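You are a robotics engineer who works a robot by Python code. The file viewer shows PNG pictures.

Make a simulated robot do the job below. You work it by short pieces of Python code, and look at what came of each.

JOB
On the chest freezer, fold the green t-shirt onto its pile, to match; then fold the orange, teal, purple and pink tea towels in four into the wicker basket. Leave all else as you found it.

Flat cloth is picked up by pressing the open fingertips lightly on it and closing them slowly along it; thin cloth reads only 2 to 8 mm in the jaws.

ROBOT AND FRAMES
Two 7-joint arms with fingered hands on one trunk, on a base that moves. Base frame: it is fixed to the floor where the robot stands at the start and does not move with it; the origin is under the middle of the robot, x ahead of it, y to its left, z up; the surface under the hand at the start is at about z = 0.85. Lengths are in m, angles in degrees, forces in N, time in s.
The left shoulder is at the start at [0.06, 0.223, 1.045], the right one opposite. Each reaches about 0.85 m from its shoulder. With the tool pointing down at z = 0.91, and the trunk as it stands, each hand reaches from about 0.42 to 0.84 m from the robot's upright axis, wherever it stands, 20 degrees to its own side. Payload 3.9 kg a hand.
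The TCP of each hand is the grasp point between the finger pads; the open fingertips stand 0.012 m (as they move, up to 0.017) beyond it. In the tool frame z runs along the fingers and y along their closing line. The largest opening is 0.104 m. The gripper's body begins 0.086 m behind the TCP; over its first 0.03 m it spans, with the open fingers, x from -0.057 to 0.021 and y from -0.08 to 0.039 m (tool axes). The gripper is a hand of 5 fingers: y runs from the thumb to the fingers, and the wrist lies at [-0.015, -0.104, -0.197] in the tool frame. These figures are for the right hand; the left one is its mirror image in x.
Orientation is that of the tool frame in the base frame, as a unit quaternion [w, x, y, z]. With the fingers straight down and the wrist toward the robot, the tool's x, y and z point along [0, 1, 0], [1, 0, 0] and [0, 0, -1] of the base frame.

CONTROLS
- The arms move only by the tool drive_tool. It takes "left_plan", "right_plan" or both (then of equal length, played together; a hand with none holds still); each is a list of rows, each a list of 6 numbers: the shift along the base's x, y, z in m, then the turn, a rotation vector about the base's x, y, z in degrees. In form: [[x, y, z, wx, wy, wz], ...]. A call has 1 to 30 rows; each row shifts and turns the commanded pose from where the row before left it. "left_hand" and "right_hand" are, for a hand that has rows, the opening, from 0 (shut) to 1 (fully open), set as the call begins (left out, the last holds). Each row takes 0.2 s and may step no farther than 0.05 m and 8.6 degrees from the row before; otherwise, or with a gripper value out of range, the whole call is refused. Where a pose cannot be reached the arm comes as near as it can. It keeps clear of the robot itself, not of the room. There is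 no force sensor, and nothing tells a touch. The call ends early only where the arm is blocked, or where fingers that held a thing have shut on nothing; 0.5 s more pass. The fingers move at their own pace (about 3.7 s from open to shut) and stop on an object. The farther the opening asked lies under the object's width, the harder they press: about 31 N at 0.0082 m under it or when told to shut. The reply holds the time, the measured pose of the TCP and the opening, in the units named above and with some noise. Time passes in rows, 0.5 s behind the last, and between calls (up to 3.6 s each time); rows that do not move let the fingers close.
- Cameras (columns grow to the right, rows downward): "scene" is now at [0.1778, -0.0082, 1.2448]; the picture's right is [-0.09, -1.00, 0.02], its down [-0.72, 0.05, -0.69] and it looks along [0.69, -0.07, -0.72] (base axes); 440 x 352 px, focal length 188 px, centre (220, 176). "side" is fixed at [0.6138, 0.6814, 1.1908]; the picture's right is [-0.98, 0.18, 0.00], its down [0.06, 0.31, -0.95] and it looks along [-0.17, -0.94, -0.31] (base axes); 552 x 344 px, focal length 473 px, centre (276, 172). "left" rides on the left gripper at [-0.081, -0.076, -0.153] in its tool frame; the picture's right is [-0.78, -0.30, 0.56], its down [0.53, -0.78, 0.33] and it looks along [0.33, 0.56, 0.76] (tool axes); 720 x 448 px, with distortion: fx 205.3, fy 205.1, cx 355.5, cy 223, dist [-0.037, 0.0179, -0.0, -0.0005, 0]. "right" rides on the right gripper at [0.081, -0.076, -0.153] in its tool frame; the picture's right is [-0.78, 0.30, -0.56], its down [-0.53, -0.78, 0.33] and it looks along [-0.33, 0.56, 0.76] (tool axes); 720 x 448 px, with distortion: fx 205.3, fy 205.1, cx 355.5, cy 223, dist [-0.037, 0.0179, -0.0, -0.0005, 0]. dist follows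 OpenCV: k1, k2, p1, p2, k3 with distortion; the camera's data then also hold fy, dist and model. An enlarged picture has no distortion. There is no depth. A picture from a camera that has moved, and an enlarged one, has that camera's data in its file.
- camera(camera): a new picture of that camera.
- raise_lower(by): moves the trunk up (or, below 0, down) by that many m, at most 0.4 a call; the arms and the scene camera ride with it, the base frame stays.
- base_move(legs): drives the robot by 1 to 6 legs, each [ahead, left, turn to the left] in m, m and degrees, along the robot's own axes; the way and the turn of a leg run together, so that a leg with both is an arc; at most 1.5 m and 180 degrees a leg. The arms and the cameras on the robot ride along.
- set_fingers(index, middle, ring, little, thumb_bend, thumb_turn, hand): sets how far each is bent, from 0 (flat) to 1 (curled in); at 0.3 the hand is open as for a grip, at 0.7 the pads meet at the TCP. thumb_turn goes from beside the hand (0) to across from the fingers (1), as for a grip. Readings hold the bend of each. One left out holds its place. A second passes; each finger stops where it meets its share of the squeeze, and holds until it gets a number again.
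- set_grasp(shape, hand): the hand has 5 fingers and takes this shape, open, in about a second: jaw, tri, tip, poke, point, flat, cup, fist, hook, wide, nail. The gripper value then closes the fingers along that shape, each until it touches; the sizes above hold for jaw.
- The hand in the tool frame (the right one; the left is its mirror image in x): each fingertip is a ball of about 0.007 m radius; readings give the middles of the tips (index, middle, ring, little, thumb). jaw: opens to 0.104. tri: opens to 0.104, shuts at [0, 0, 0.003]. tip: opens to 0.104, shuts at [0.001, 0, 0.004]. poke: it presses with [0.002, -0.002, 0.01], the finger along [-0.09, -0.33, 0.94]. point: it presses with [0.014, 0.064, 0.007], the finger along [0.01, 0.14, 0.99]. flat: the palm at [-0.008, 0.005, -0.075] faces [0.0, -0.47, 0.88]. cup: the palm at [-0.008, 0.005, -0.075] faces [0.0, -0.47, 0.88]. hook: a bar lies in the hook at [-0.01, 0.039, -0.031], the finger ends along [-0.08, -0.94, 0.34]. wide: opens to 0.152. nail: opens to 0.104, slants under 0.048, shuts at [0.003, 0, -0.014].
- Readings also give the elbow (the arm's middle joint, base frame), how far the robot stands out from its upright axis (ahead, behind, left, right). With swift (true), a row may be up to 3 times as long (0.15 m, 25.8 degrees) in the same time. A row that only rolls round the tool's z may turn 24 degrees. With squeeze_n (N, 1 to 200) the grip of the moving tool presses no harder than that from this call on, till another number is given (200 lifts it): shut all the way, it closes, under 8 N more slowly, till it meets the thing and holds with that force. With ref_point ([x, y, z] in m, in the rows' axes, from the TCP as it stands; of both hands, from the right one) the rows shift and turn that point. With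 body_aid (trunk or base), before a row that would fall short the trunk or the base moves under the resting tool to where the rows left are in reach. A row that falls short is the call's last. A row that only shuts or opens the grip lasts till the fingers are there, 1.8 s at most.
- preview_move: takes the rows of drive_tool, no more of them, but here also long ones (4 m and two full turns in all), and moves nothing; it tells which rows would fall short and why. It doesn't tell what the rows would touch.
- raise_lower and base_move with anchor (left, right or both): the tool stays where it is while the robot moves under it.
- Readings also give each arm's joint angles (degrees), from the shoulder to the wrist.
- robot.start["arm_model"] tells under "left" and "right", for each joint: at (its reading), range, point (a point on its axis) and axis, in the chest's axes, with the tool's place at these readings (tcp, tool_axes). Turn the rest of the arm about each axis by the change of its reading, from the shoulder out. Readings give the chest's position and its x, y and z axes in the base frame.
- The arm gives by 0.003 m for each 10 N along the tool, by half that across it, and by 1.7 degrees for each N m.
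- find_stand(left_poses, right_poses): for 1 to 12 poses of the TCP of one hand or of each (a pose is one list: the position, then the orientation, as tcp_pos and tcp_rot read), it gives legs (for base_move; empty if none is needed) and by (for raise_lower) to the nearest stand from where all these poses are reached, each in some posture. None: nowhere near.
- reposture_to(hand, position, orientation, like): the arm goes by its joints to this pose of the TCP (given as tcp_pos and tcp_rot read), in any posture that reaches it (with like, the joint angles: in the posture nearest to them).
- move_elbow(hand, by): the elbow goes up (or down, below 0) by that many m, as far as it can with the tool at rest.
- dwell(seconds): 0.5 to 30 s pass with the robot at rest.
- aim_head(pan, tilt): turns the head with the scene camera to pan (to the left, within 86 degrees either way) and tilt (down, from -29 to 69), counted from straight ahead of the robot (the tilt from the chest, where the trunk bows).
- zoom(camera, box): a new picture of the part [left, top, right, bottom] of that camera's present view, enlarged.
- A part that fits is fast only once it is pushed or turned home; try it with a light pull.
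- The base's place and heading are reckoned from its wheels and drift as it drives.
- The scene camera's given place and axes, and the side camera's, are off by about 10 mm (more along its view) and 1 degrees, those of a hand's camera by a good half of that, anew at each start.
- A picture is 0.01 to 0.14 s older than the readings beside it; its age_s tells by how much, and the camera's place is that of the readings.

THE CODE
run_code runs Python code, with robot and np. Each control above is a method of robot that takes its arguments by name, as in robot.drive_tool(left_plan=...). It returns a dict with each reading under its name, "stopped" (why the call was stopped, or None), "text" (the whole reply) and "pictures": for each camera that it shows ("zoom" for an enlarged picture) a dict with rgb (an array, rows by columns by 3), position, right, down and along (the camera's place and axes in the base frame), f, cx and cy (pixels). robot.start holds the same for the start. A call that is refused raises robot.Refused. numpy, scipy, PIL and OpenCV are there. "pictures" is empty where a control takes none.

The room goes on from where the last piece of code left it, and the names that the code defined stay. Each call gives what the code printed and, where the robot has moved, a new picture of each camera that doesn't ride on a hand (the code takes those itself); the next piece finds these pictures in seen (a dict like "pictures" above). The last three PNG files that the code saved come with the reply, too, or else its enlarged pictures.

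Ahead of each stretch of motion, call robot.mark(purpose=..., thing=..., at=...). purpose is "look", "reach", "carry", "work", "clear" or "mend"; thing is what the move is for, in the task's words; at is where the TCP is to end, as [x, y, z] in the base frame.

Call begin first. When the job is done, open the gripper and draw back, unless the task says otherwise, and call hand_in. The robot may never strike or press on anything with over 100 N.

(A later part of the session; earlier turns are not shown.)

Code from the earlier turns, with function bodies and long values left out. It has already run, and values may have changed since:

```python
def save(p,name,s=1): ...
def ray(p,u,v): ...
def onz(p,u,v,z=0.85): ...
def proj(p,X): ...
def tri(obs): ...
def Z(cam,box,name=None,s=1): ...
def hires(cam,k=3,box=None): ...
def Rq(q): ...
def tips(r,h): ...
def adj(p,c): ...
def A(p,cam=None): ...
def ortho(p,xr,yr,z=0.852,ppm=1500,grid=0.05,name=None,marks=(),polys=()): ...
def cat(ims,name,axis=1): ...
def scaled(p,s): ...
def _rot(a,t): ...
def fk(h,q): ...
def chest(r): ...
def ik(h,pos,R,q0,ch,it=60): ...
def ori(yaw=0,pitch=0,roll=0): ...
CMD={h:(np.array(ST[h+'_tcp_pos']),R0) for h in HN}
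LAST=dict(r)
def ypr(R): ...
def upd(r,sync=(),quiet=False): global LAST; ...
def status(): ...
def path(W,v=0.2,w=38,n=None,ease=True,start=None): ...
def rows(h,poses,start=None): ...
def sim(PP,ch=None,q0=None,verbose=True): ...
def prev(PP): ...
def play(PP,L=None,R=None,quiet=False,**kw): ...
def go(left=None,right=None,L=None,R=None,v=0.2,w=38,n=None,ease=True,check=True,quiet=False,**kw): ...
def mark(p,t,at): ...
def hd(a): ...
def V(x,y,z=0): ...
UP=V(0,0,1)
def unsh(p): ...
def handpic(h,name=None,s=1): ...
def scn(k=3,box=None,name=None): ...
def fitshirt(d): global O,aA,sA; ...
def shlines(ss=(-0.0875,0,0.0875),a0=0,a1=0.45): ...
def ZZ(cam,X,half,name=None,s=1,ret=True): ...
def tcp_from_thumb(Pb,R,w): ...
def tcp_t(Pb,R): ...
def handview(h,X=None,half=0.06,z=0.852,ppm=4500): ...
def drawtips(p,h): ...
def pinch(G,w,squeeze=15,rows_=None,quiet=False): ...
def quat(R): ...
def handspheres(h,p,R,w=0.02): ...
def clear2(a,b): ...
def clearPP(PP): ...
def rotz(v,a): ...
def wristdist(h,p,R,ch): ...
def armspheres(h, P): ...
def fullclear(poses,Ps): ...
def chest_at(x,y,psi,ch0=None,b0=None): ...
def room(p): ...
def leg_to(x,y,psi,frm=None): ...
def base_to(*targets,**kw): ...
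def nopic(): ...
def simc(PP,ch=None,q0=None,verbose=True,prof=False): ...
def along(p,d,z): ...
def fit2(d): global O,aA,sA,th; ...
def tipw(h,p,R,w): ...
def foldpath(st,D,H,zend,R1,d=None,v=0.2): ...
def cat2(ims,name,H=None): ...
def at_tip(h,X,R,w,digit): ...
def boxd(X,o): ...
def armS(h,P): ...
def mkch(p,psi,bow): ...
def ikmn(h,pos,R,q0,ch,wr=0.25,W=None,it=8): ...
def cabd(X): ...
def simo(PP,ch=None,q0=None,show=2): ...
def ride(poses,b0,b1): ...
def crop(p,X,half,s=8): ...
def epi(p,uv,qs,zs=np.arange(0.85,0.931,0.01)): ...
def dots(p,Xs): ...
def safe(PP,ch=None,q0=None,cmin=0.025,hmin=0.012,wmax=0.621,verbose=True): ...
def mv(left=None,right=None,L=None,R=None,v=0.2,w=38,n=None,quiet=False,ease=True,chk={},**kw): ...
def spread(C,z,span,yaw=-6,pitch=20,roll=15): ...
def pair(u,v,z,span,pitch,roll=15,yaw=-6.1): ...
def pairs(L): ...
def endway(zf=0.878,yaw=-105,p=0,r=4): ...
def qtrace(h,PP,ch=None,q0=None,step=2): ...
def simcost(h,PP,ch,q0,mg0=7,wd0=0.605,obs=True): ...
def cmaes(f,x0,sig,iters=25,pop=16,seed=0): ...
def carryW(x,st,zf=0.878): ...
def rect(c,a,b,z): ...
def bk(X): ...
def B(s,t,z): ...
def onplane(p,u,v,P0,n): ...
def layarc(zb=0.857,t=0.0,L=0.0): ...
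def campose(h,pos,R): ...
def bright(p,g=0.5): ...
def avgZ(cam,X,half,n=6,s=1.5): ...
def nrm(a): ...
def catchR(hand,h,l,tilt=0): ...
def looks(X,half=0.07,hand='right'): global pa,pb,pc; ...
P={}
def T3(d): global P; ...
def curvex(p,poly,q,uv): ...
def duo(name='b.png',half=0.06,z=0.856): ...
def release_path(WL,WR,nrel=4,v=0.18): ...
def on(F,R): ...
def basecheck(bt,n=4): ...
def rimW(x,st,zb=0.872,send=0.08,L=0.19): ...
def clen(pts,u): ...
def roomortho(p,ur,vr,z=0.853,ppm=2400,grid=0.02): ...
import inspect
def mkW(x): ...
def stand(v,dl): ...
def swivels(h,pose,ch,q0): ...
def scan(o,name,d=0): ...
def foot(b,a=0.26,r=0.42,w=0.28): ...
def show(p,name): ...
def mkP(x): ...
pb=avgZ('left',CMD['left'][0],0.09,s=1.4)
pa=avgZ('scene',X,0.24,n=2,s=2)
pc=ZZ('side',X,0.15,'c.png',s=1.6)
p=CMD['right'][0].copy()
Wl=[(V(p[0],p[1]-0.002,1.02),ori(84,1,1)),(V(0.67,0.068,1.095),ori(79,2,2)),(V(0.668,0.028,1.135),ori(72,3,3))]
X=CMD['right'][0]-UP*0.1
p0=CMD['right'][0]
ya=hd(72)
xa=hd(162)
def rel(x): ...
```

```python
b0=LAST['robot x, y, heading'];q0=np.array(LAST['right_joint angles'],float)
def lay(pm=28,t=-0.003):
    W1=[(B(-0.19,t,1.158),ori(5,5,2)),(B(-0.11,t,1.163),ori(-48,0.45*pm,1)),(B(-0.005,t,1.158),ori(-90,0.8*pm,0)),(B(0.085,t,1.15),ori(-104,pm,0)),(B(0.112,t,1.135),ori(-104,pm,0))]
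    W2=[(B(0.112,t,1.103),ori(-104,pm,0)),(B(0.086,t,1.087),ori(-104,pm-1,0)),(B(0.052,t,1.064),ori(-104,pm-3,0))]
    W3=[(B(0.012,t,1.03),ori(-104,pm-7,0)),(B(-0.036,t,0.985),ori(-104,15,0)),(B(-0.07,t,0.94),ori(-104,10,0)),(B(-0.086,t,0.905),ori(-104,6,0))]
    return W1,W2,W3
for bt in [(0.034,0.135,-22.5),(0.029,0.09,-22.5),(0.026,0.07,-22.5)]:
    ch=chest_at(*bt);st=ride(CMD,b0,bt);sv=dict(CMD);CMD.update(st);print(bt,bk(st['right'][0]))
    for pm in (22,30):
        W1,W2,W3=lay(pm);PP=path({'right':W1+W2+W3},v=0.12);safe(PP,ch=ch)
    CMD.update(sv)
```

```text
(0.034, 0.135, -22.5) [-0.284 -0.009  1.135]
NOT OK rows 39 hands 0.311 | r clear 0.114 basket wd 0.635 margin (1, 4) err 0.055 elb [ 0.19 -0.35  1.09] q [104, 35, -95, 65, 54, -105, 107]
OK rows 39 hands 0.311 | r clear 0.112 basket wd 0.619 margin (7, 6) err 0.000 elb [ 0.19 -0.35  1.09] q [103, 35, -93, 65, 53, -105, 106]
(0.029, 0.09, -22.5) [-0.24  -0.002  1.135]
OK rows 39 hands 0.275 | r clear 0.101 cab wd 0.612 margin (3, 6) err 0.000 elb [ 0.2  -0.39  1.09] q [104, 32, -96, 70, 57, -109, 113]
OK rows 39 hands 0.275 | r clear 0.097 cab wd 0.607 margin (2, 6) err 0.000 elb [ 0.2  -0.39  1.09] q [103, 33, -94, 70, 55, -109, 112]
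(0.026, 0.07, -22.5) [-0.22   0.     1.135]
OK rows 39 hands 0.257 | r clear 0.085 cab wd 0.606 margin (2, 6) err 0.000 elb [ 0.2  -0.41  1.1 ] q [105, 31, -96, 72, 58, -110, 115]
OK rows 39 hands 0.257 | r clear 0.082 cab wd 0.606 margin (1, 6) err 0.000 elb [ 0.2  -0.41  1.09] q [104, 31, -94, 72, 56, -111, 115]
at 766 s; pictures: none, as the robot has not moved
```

```python
bt=(0.033,0.124,-22.5)
ch=chest_at(*bt);st=ride(CMD,b0,bt);sv=dict(CMD);CMD.update(st)
W1,W2,W3=lay(30);PP=path({'right':W1+W2+W3},v=0.12);safe(PP,ch=ch);qtrace('right',PP,ch=ch)
CMD.update(sv)
basecheck(bt)
```

```text
OK rows 39 hands 0.306 | r clear 0.112 basket wd 0.613 margin (6, 6) err 0.000 elb [ 0.19 -0.36  1.09] q [103, 34, -93, 67, 53, -106, 107]
1 [ 0.521 -0.294  1.142] [42.  3.  3.] [117, 29, -68, 44, 110, -95, -38] e 0.0 0.0 elb [ 0.2  -0.34  1.17] wd 0.6
3 [ 0.515 -0.32   1.151] [27.  4.  2.] [119, 35, -70, 52, 105, -89, -24] e 0.0 0.0 elb [ 0.17 -0.36  1.17] wd 0.583
5 [ 0.509 -0.345  1.156] [12.  5.  2.] [120, 39, -73, 60, 99, -85, -9] e 0.0 0.0 elb [ 0.15 -0.37  1.17] wd 0.567
7 [ 0.504 -0.367  1.159] [-3.  6.  1.] [122, 43, -76, 67, 91, -81, 7] e 0.0 0.0 elb [ 0.13 -0.38  1.17] wd 0.548
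9 [ 0.498 -0.388  1.161] [-17.   8.   1.] [125, 46, -80, 73, 82, -81, 23] e 0.0 0.0 elb [ 0.11 -0.39  1.18] wd 0.53
11 [ 0.492 -0.408  1.162] [-32.  11.   0.] [127, 46, -83, 77, 73, -83, 38] e 0.0 0.0 elb [ 0.11 -0.39  1.18] wd 0.519
13 [ 0.486 -0.431  1.163] [-47.  13.   1.] [128, 45, -87, 78, 64, -88, 52] e 0.0 0.0 elb [ 0.11 -0.38  1.19] wd 0.515
15 [ 0.478 -0.461  1.162] [-61.  17.  -0.] [129, 43, -91, 76, 56, -93, 62] e 0.0 0.0 elb [ 0.12 -0.38  1.19] wd 0.521
17 [ 0.468 -0.496  1.16 ] [-75.  20.  -1.] [128, 40, -95, 71, 49, -98, 70] e 0.0 0.0 elb [ 0.13 -0.37  1.2 ] wd 0.537
19 [ 0.457 -0.535  1.158] [-90.  24.  -0.] [127, 36, -99, 61, 43, -102, 75] e 0.0 0.0 elb [ 0.16 -0.36  1.2 ] wd 0.563
21 [ 0.445 -0.58   1.155] [-97.  27.  -0.] [126, 34, -102, 51, 40, -99, 76] e 0.0 0.0 elb [ 0.17 -0.35  1.19] wd 0.586
23 [ 0.432 -0.626  1.149] [-104.   30.    0.] [123, 30, -104, 37, 37, -94, 75] e 0.0 0.0 elb [ 0.19 -0.34  1.18] wd 0.61
25 [ 0.426 -0.647  1.113] [-104.   30.    0.] [120, 33, -104, 39, 36, -92, 78] e 0.0 0.0 elb [ 0.18 -0.35  1.16] wd 0.607
27 [ 0.435 -0.617  1.084] [-104.   29.    0.] [118, 35, -104, 49, 37, -97, 83] e 0.0 0.0 elb [ 0.17 -0.36  1.16] wd 0.59
29 [ 0.445 -0.58   1.056] [-104.   26.   -0.] [117, 36, -103, 56, 39, -102, 89] e 0.0 0.0 elb [ 0.18 -0.36  1.15] wd 0.576
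31 [ 0.454 -0.546  1.025] [-104.   22.    0.] [114, 35, -101, 60, 42, -106, 93] e 0.0 0.0 elb [ 0.18 -0.36  1.14] wd 0.566
33 [ 0.464 -0.512  0.993] [-104.   16.   -0.] [111, 35, -98, 63, 47, -108, 98] e 0.0 0.0 elb [ 0.19 -0.36  1.13] wd 0.559
35 [ 0.472 -0.483  0.957] [-104.   12.    0.] [108, 35, -96, 65, 50, -109, 103] e 0.0 0.0 elb [ 0.19 -0.36  1.11] wd 0.552
37 [ 0.478 -0.46   0.916] [-104.    7.    0.] [104, 34, -94, 67, 52, -107, 107] e 0.0 0.0 elb [ 0.19 -0.36  1.09] wd 0.549
38 [ 0.479 -0.456  0.905] [-104.    6.    0.] [103, 34, -93, 67, 53, -106, 107] e 0.0 0.0 elb [ 0.19 -0.36  1.09] wd 0.548
OK rows 1 hands 0.302 | l clear 0.147 rack wd 0.305 margin (14, 4) err 0.000 elb [0.34 0.64 1.24] q [149, 48, -119, 130, 70, -71, 88] | r clear 0.229 top wd 0.613 margin (13, 6) err 0.000 elb [ 0.36 -0.16  1.17] q [117, 23, -67, 35, 112, -101, -49]
OK rows 1 hands 0.302 | l clear 0.198 rack wd 0.305 margin (14, 4) err 0.000 elb [0.36 0.58 1.24] q [149, 48, -119, 130, 70, -71, 88] | r clear 0.221 basket wd 0.613 margin (13, 6) err 0.000 elb [ 0.31 -0.21  1.17] q [117, 23, -67, 35, 112, -101, -49]
OK rows 1 hands 0.302 | l clear 0.238 top wd 0.305 margin (14, 4) err 0.000 elb [0.38 0.52 1.24] q [149, 48, -119, 130, 70, -71, 88] | r clear 0.214 basket wd 0.613 margin (13, 6) err 0.000 elb [ 0.27 -0.27  1.17] q [117, 23, -67, 35, 112, -101, -49]
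OK rows 1 hands 0.302 | l clear 0.231 top wd 0.305 margin (14, 4) err 0.000 elb [0.4  0.46 1.24] q [149, 48, -119, 130, 70, -71, 88] | r clear 0.212 cab wd 0.613 margin (13, 6) err 0.000 elb [ 0.22 -0.31  1.17] q [117, 23, -67, 35, 112, -101, -49]
[0.5385 0.103  1.03  ] [ 0.5247 -0.2745  1.135 ]
at 766 s; pictures: none, as the robot has not moved
```

```python
mark('carry','pink tea towel',W3[-1][0])
base_to(bt)
mv(right=W1[:4]+[(B(0.108,-0.003,1.145),ori(-104,30,0))],v=0.12)
```

```text
L [0.5369 0.0994 1.0294] err mm [0. 0. 0.] ypr [-18.9  14.   -0.3] w 0.0438 tipz [1.0257 1.0253 1.0126] q [150, 48, -119, 130, 70, -71, 89]
R [ 0.5223 -0.2765  1.1354] err mm [0. 0. 0.] ypr [53.1  2.8  3.1] w 0.0029 tipz [1.1258 1.1249 1.1256] q [117, 23, -67, 36, 112, -101, -48]
t 768.5 base [0.0354, 0.1254, -22.7] chest [0.0471, 0.1189, 1.0708] bow 8.6
OK rows 25 hands 0.309 | r clear 0.126 cab wd 0.616 margin (13, 6) err 0.000 elb [ 0.19 -0.34  1.18] q [122, 29, -104, 33, 37, -91, 73]
INFO: ["right joints allow a turn about the tool's z of: [10.0, -100.0]"]
L [0.5368 0.099  1.0295] err mm [-0.1 -0.4  0.1] ypr [-18.9  14.   -0.3] w 0.0438 tipz [1.0258 1.0254 1.0127] q [149, 48, -119, 130, 70, -71, 89]
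R [ 0.427  -0.6439  1.1449] err mm [-0.4 -0.6 -0.1] ypr [-103.7   30.1   -0.2] w 0.0026 tipz [1.1382 1.1381 1.1324] q [122, 30, -103, 34, 36, -92, 73]
t 774.7 base [0.0354, 0.1254, -22.7] chest [0.0467, 0.1184, 1.0715] bow 8.5
elbows [0.398, 0.464, 1.242] [0.188, -0.342, 1.178] bend [0.53, 0.53, 0.53, 0.53, 0.52] [0.69, 0.7, 0.7, 0.71, 0.68]
at 775 s; pictures: scene, side
```

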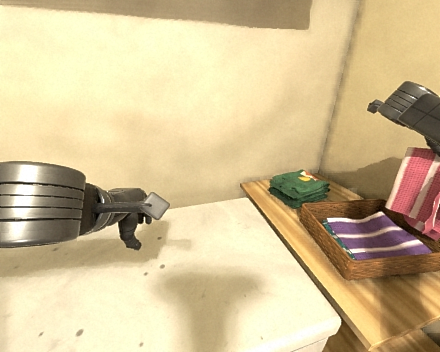

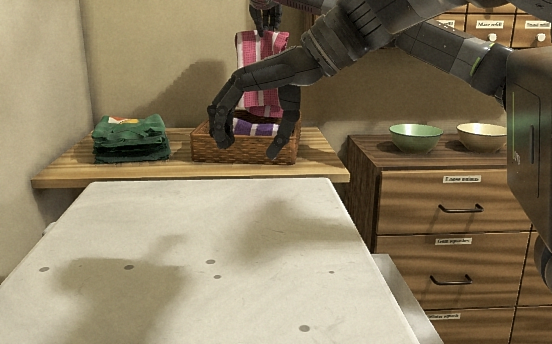

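```python
looks(B(0.1,0,0.98),0.17,'right')
```

```text
at 778 s; pictures: a.png, b.png, c.png
```

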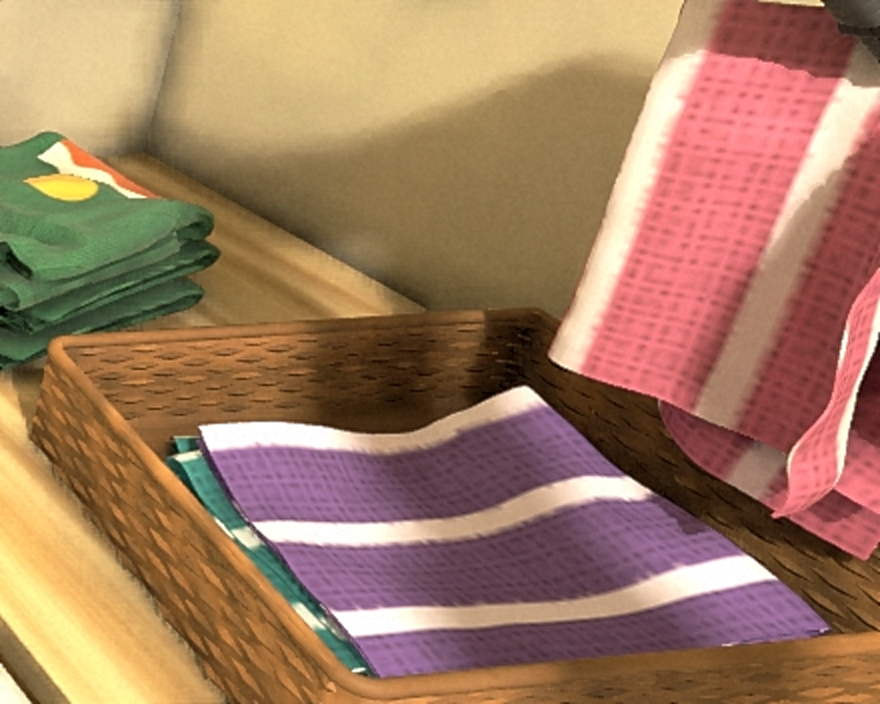

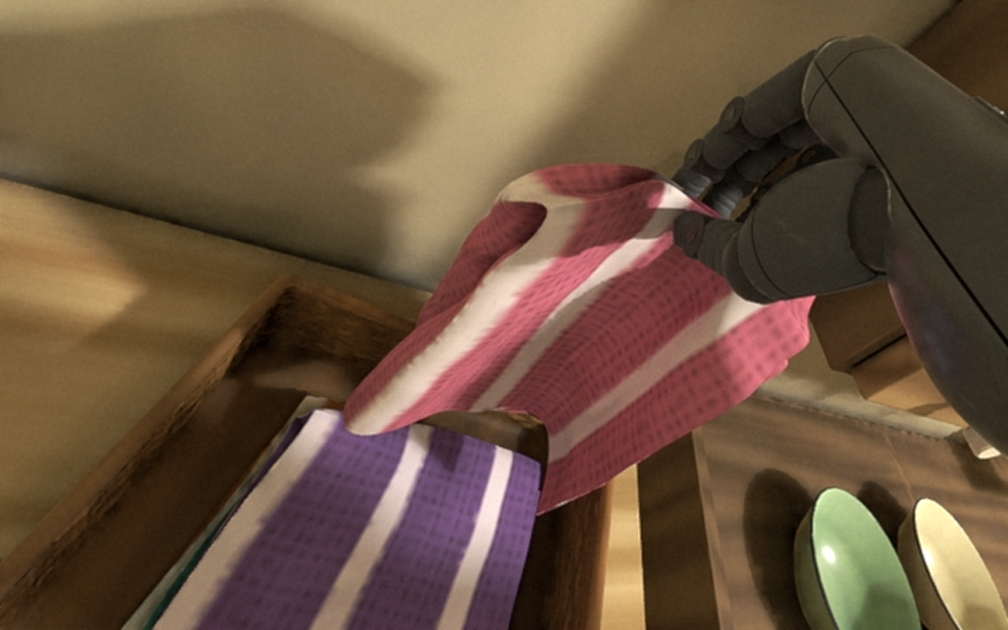

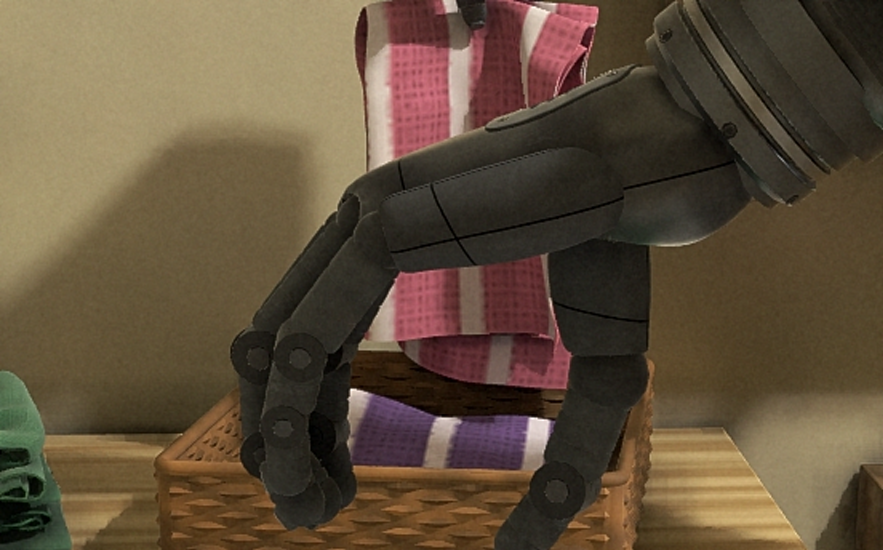

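```python
T3({'crease corner':[(pa,556,360),(pb,362,433),(pc,368,339)],'s2':[(pa,715,420),(pb,482,409),(pc,472,334)],'open corner':[(pa,776,517),(pb,535,514)],'s1':[(pa,790,470),(pb,552,448)],'inner corner':[(pa,866,558),(pc,568,388)],'inner s2':[(pa,748,490),(pc,497,384)],'purple hump':[(pa,527,386),(pb,328,409)],'purple s2 crease':[(pa,640,480),(pb,422,424)],'purple far-t':[(pa,829,630),(pb,541,461)]})
for k in P: print(k,bk(P[k]))
```

```text
crease corner [ 0.484 -0.631  0.944] [[7.9, 1.2], [0.7, 4.6], [-6.1, 0.4]]
s2 [ 0.42  -0.646  0.943] [[10.4, 6.3], [5.7, 3.7], [-12.4, -0.8]]
open corner [ 0.379 -0.599  0.935] [[-10.9, 0.1], [5.5, -4.8]]
s1 [ 0.384 -0.622  0.952] [[9.1, -0.7], [-4.4, 3.6]]
inner corner [ 0.354 -0.643  0.911] [[3.0, 13.1], [-5.5, -6.9]]
inner s2 [ 0.399 -0.645  0.914] [[1.9, 10.3], [-4.6, -6.1]]
purple hump [ 0.501 -0.655  0.909] [[7.8, 0.5], [-7.4, 3.9]]
purple s2 crease [ 0.442 -0.658  0.888] [[4.1, 0.1], [-2.7, 1.7]]
purple far-t [ 0.351 -0.64   0.878] [[7.7, 0.0], [-3.1, 2.6]]
crease corner [0.081 0.048 0.944]
s2 [ 0.112 -0.009  0.943]
open corner [ 0.078 -0.061  0.935]
s1 [ 0.099 -0.05   0.952]
inner corner [ 0.128 -0.074  0.911]
inner s2 [ 0.117 -0.03   0.914]
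purple hump [0.099 0.071 0.909]
purple s2 crease [0.118 0.015 0.888]
purple far-t [ 0.125 -0.078  0.878]
at 778 s; pictures: none, as the robot has not moved
```

```python
t=0.002
W2=[(B(0.122,t,1.118),ori(-104,32,0)),(B(0.12,t,1.094),ori(-104,32,0)),(B(0.094,t,1.083),ori(-104,30,0)),(B(0.058,t,1.06),ori(-104,27,0))]
mark('carry','pink tea towel',W3[-1][0])
mv(right=W2,v=0.07)
looks(B(0.08,0,0.95),0.15,'right')
```

```text
OK rows 10 hands 0.340 | r clear 0.143 cab wd 0.616 margin (15, 6) err 0.000 elb [ 0.18 -0.36  1.15] q [116, 34, -102, 51, 38, -100, 87]
INFO: ["right joints allow a turn about the tool's z of: [20.0, -120.0]"]
L [0.5368 0.099  1.0296] err mm [-0.1 -0.4  0.2] ypr [-18.9  14.   -0.3] w 0.0438 tipz [1.0259 1.0255 1.0128] q [150, 48, -119, 130, 70, -71, 89]
R [ 0.4449 -0.5958  1.0594] err mm [-0.6  0.6 -0.6] ypr [-104.1   26.9    0.1] w 0.0026 tipz [1.0522 1.052  1.0472] q [116, 35, -102, 52, 38, -100, 87]
t 780.1 base [0.0354, 0.1254, -22.7] chest [0.0471, 0.1183, 1.0702] bow 8.6
elbows [0.398, 0.464, 1.241] [0.177, -0.363, 1.147] bend [0.53, 0.53, 0.53, 0.53, 0.52] [0.69, 0.7, 0.7, 0.71, 0.68]
at 781 s; pictures: scene, side, a.png, b.png, c.png
```

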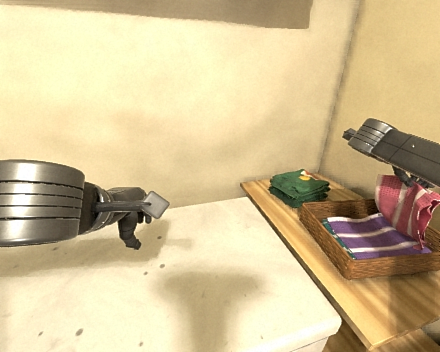

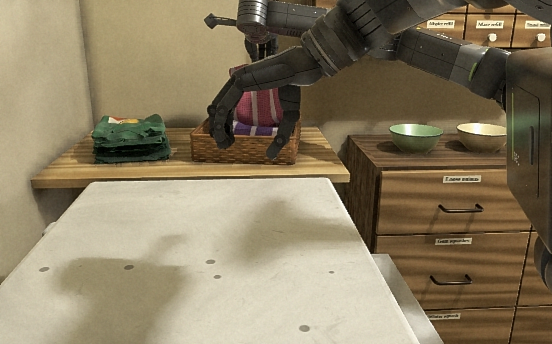

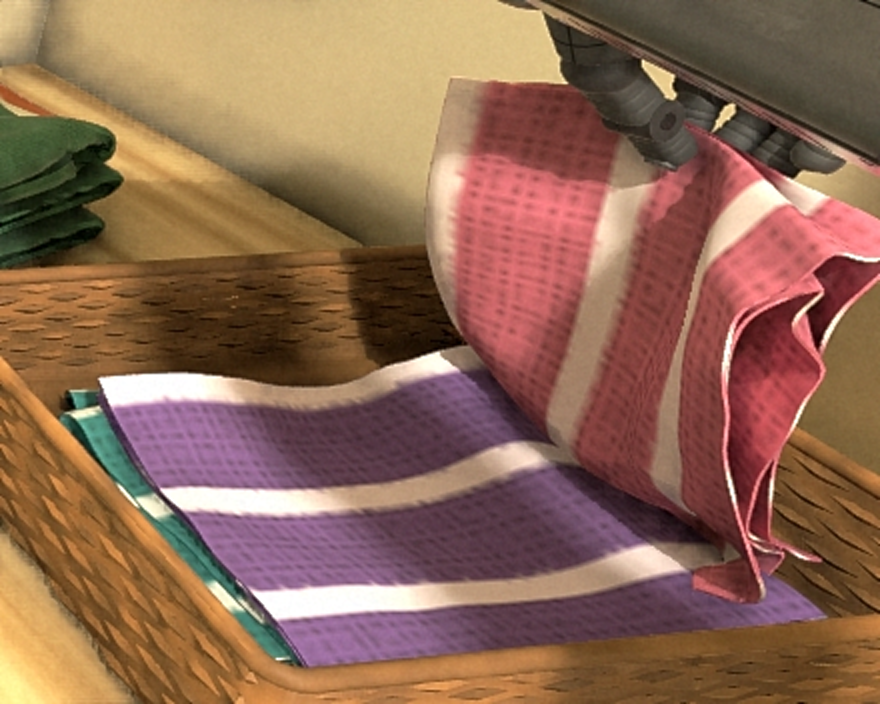

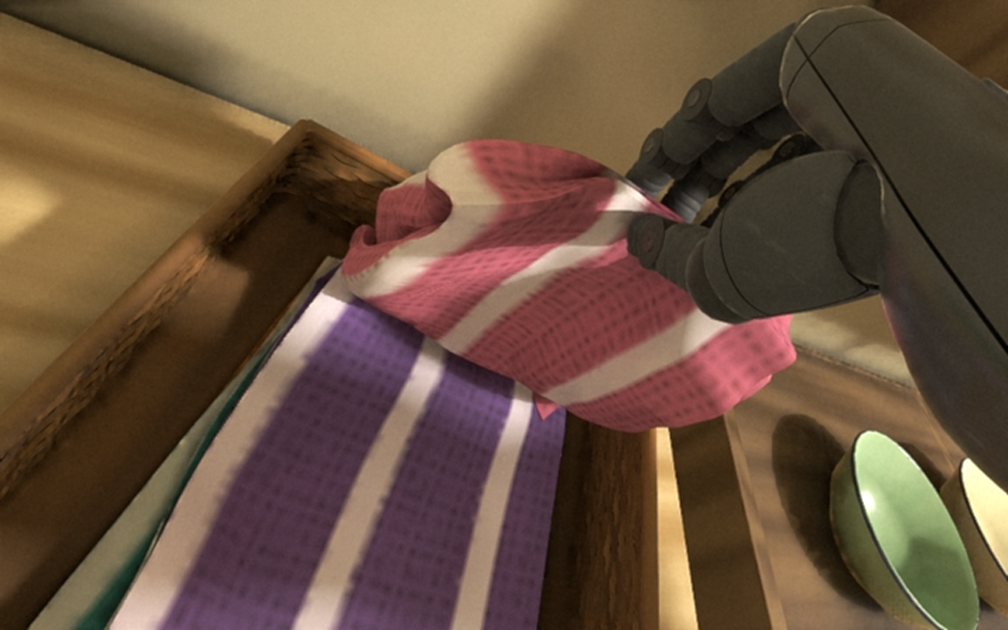

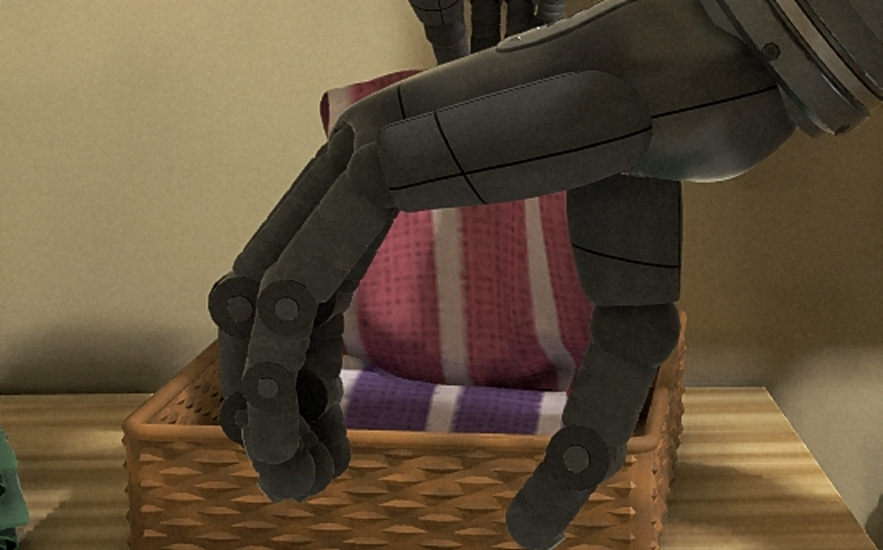

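```python
mv(right=[(B(0.022,t,1.067),ori(-104,25,0))],v=0.06)
looks(B(0.07,-0.02,0.94),0.14,'right')
```

```text
OK rows 5 hands 0.349 | r clear 0.16 cab wd 0.585 margin (10, 6) err 0.000 elb [ 0.19 -0.35  1.15] q [117, 32, -101, 54, 40, -104, 88]
INFO: ["right joints allow a turn about the tool's z of: [20.0, -130.0]"]
L [0.5368 0.0992 1.0295] err mm [-0.1 -0.2  0.1] ypr [-18.9  14.   -0.3] w 0.0438 tipz [1.0258 1.0254 1.0127] q [150, 48, -119, 130, 70, -71, 89]
R [ 0.455  -0.5609  1.0668] err mm [-0.1  0.8 -0.2] ypr [-103.8   25.1   -0.3] w 0.0026 tipz [1.0593 1.0592 1.0548] q [117, 33, -100, 54, 39, -105, 88]
t 783.0 base [0.0354, 0.1254, -22.7] chest [0.0472, 0.1185, 1.0702] bow 8.6
elbows [0.398, 0.464, 1.241] [0.184, -0.356, 1.152] bend [0.53, 0.53, 0.53, 0.53, 0.52] [0.69, 0.7, 0.7, 0.71, 0.68]
at 784 s; pictures: scene, side, a.png, b.png, c.png
```

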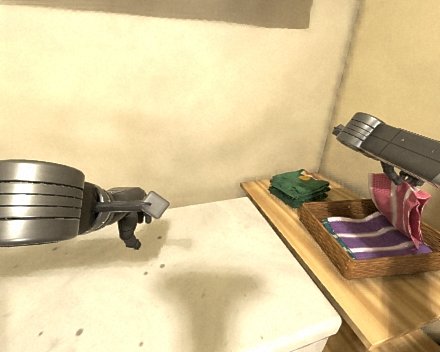

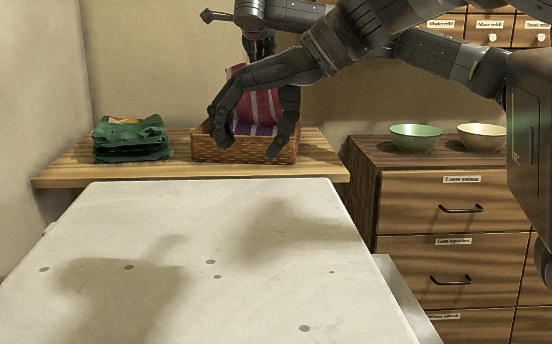

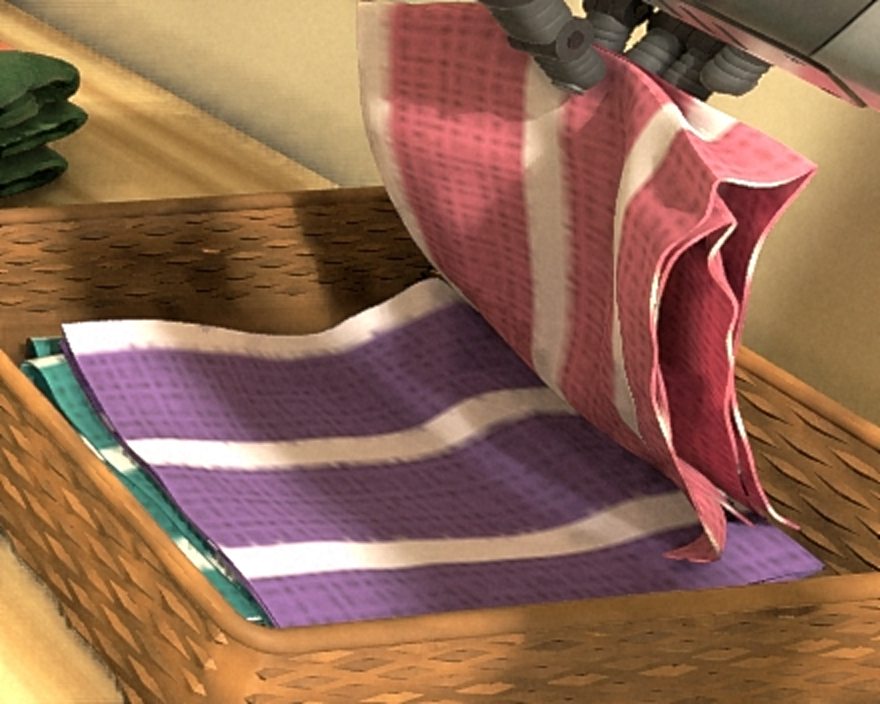

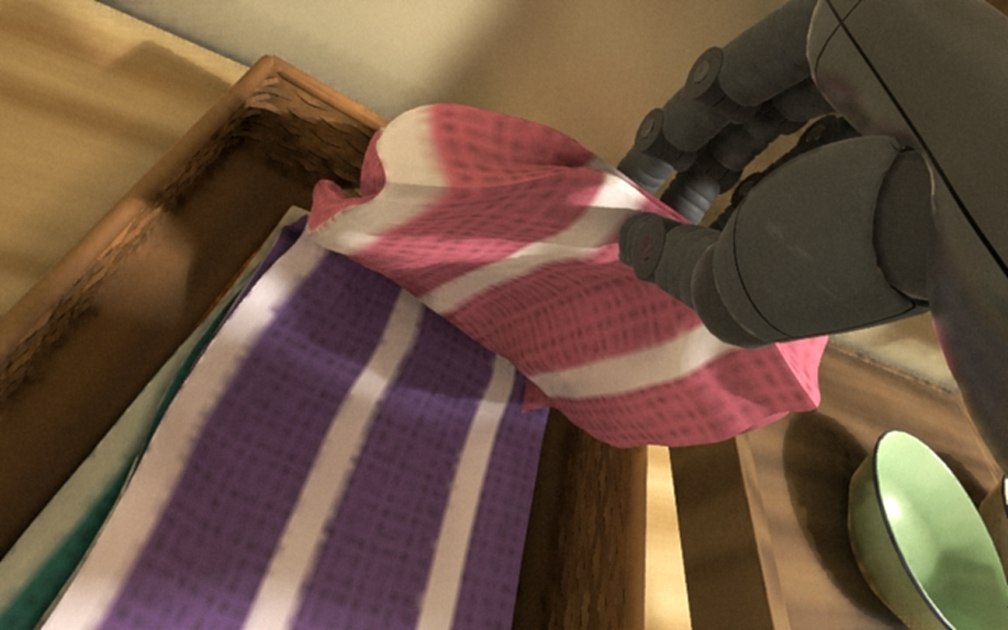

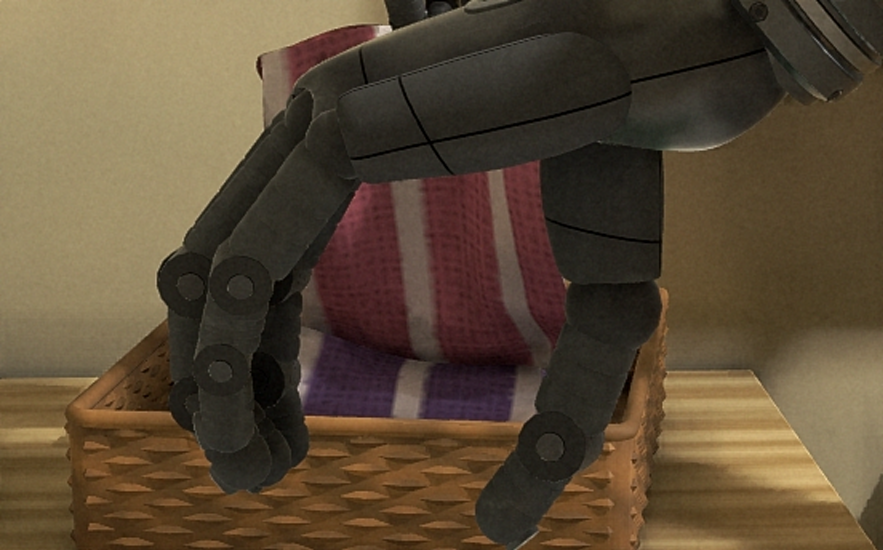

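```python
T3({'ear':[(pa,663,557),(pb,523,410)]});print(bk(P['ear']))
for nm,uv,z in [('L2',(755,523),0.885),('L3',(800,528),0.89),('earfold',(722,560),0.88)]: print(nm,bk(onz(pa,*uv,z)))
mv(right=[(B(0.004,t,1.072),ori(-104,24,0))],v=0.05)
looks(B(0.07,-0.02,0.94),0.14,'right')
```

```text
ear [ 0.376 -0.586  0.881] [[5.6, -0.9], [-2.6, 2.5]]
[ 0.067 -0.067  0.881]
L2 [ 0.111 -0.059  0.885]
L3 [ 0.118 -0.067  0.89 ]
earfold [ 0.086 -0.071  0.88 ]
OK rows 3 hands 0.337 | r clear 0.168 cab wd 0.580 margin (8, 6) err 0.000 elb [ 0.19 -0.35  1.15] q [117, 31, -100, 54, 40, -107, 88]
INFO: ["right joints allow a turn about the tool's z of: [20.0, -130.0]"]
L [0.5368 0.0991 1.0295] err mm [-0.1 -0.3  0.1] ypr [-18.9  14.   -0.3] w 0.0438 tipz [1.0258 1.0254 1.0127] q [150, 48, -119, 130, 70, -71, 89]
R [ 0.4593 -0.5436  1.0717] err mm [-0.6  0.8 -0.3] ypr [-103.8   24.2   -0.2] w 0.0026 tipz [1.0641 1.064  1.0598] q [117, 32, -99, 56, 40, -107, 88]
t 789.2 base [0.0354, 0.1254, -22.7] chest [0.0471, 0.1184, 1.0702] bow 8.6
elbows [0.398, 0.464, 1.241] [0.188, -0.352, 1.155] bend [0.53, 0.53, 0.53, 0.53, 0.52] [0.69, 0.7, 0.7, 0.71, 0.68]
at 790 s; pictures: scene, side, a.png, b.png, c.png
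```

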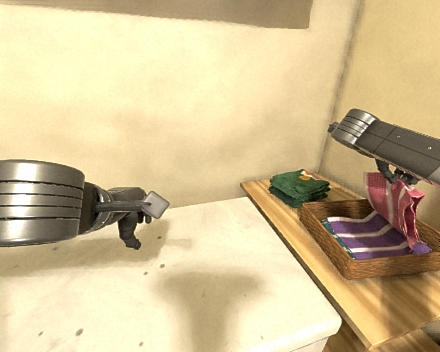

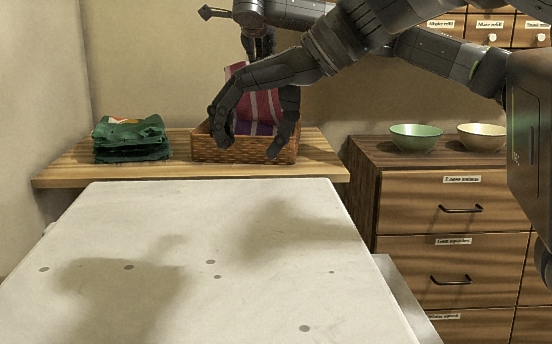

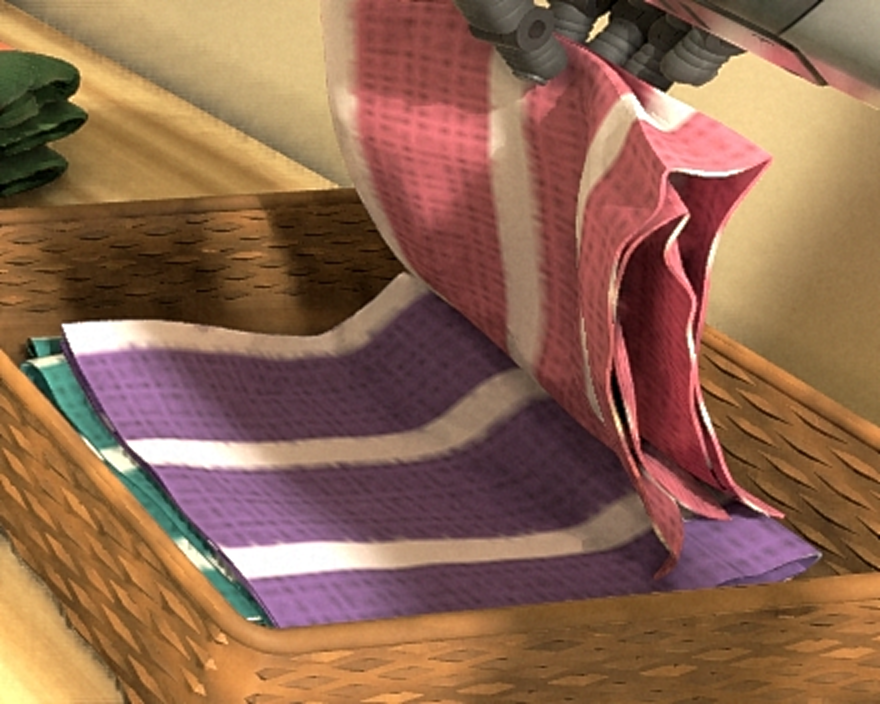

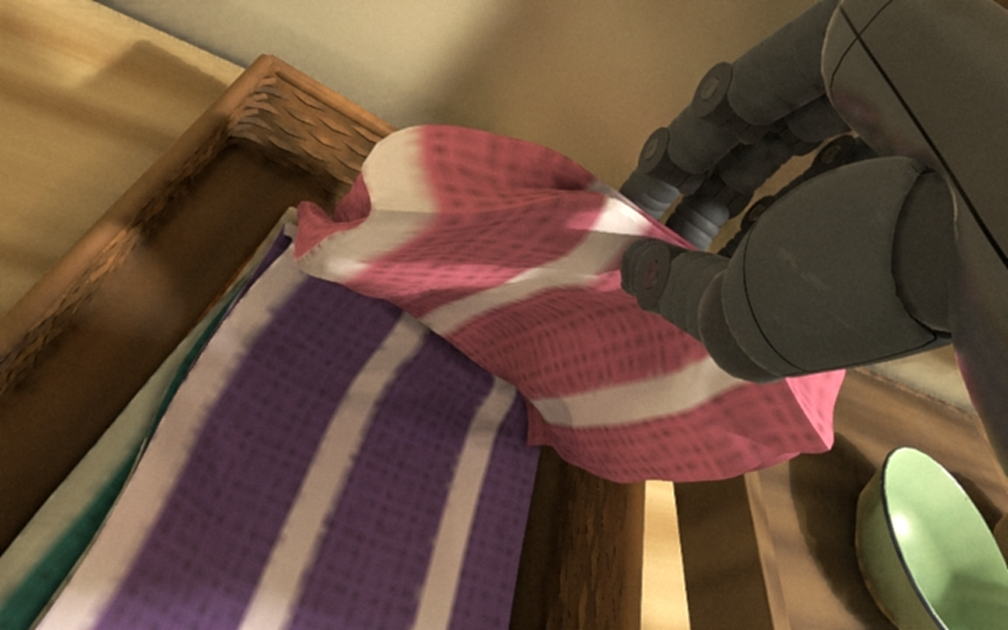

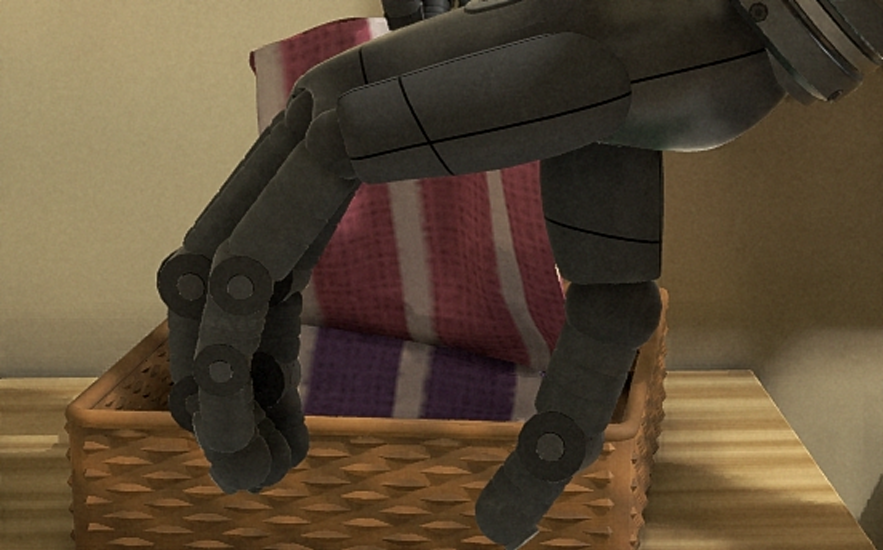

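```python
mv(right=[(B(-0.012,t,1.06),ori(-104,23,0)),(B(-0.028,t,1.022),ori(-103,20,0))],v=0.06)
looks(B(0.05,-0.02,0.93),0.14,'right')
```

```text
OK rows 7 hands 0.314 | r clear 0.165 cab wd 0.577 margin (5, 6) err 0.000 elb [ 0.19 -0.36  1.13] q [113, 33, -97, 61, 43, -109, 95]
INFO: ["right joints allow a turn about the tool's z of: [30.0, -150.0]"]
L [0.5366 0.0992 1.0296] err mm [-0.3 -0.2  0.2] ypr [-18.9  14.   -0.3] w 0.0438 tipz [1.0259 1.0255 1.0128] q [150, 48, -119, 130, 70, -71, 89]
R [ 0.4686 -0.5124  1.0217] err mm [ 0.2  1.1 -0.3] ypr [-102.9   19.9   -0.1] w 0.0026 tipz [1.0134 1.0133 1.0102] q [113, 33, -97, 62, 43, -109, 95]
t 791.4 base [0.0354, 0.1254, -22.7] chest [0.0468, 0.1186, 1.0709] bow 8.6
elbows [0.398, 0.464, 1.241] [0.189, -0.358, 1.135] bend [0.53, 0.53, 0.53, 0.53, 0.52] [0.69, 0.7, 0.7, 0.71, 0.68]
at 792 s; pictures: scene, side, a.png, b.png, c.png
```

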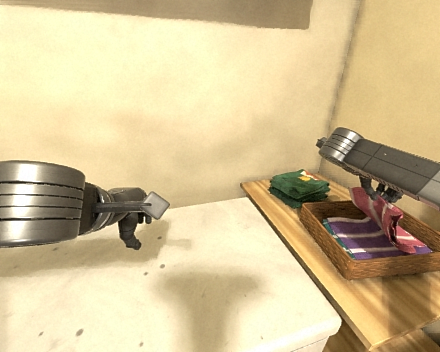

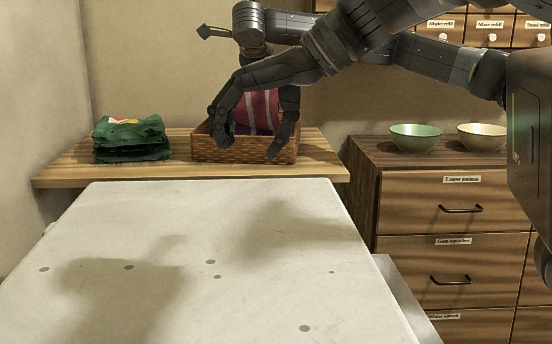

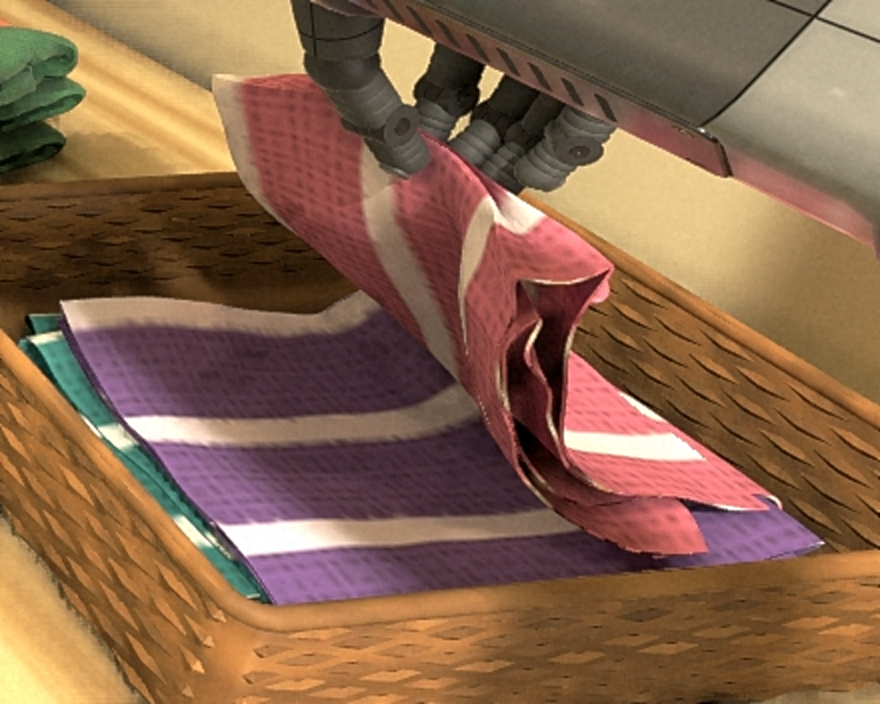

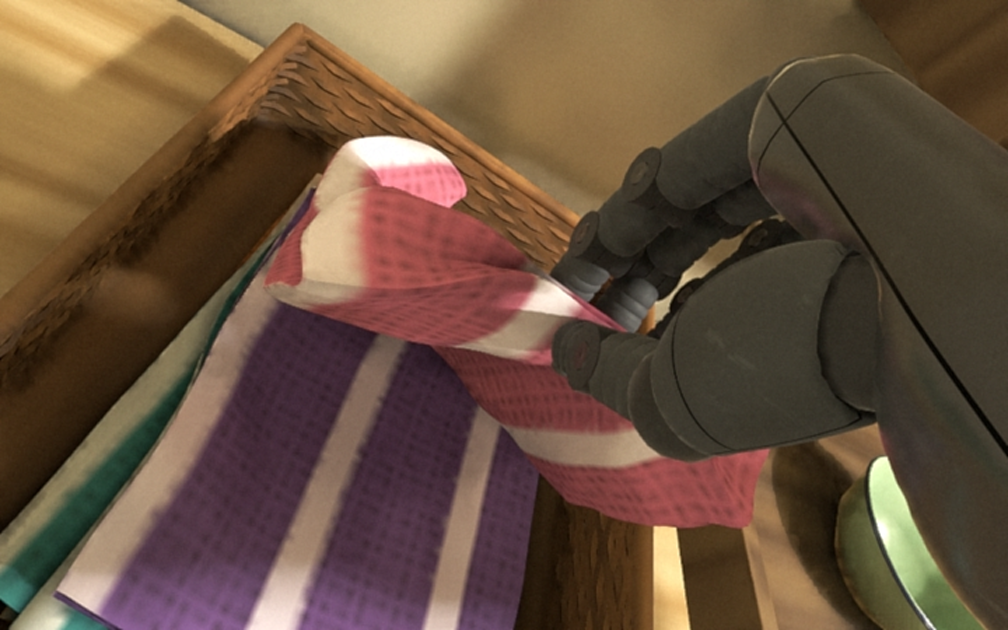

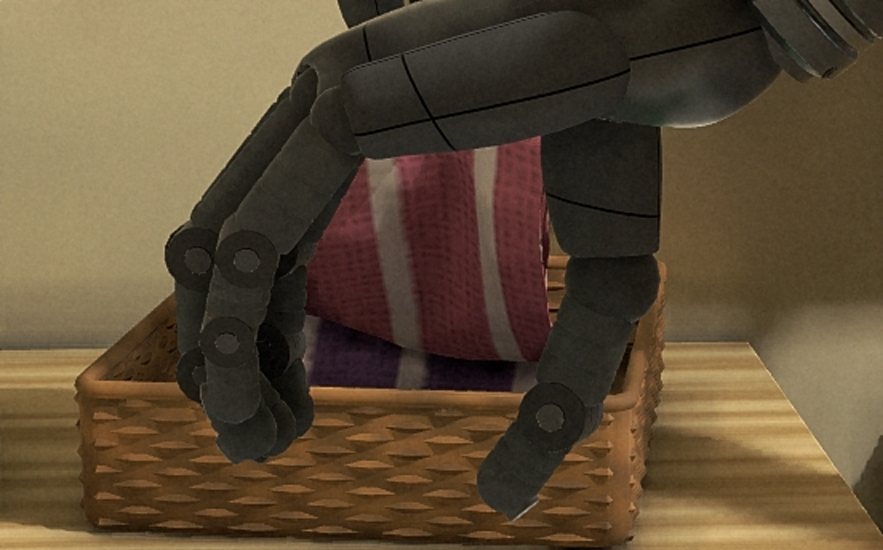

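```python
W3=[(B(-0.058,t,0.98),ori(-102,16,0)),(B(-0.079,t,0.94),ori(-103,11,0)),(B(-0.09,t,0.906),ori(-104,7,0))]
c,r_=handspheres('right',*W3[-1],w=0.016);loc=np.array([bk(x) for x in c])
d=np.sqrt(np.maximum(loc[:,0]+0.142,0)**2+np.maximum(loc[:,2]-0.922,0)**2)-r_;print('rim clearance',d.min().round(4),loc[d.argmin()])
mv(right=W3,v=0.08)
looks(B(0.0,0,0.9),0.17,'right')
```

```text
rim clearance 0.0099 [-0.126  0.001  0.937]
OK rows 10 hands 0.295 | r clear 0.11 basket wd 0.562 margin (5, 6) err 0.000 elb [ 0.2  -0.36  1.08] q [102, 32, -92, 65, 51, -107, 107]
INFO: ["right joints allow a turn about the tool's z of: [40.0, -160.0]"]
L [0.5367 0.0993 1.0295] err mm [-0.2 -0.1  0.1] ypr [-18.9  14.   -0.3] w 0.0438 tipz [1.0258 1.0254 1.0127] q [150, 48, -119, 130, 70, -71, 89]
R [ 0.4849 -0.4527  0.9054] err mm [ 0.1  1.1 -0.6] ypr [-104.     6.9   -0.3] w 0.0026 tipz [0.895  0.8953 0.8955] q [102, 32, -92, 65, 51, -108, 107]
t 794.0 base [0.0354, 0.1254, -22.7] chest [0.0473, 0.1185, 1.0699] bow 8.7
elbows [0.398, 0.464, 1.24] [0.199, -0.359, 1.082] bend [0.53, 0.53, 0.53, 0.53, 0.52] [0.69, 0.7, 0.7, 0.71, 0.68]
at 794 s; pictures: scene, side, a.png, b.png, c.png
```

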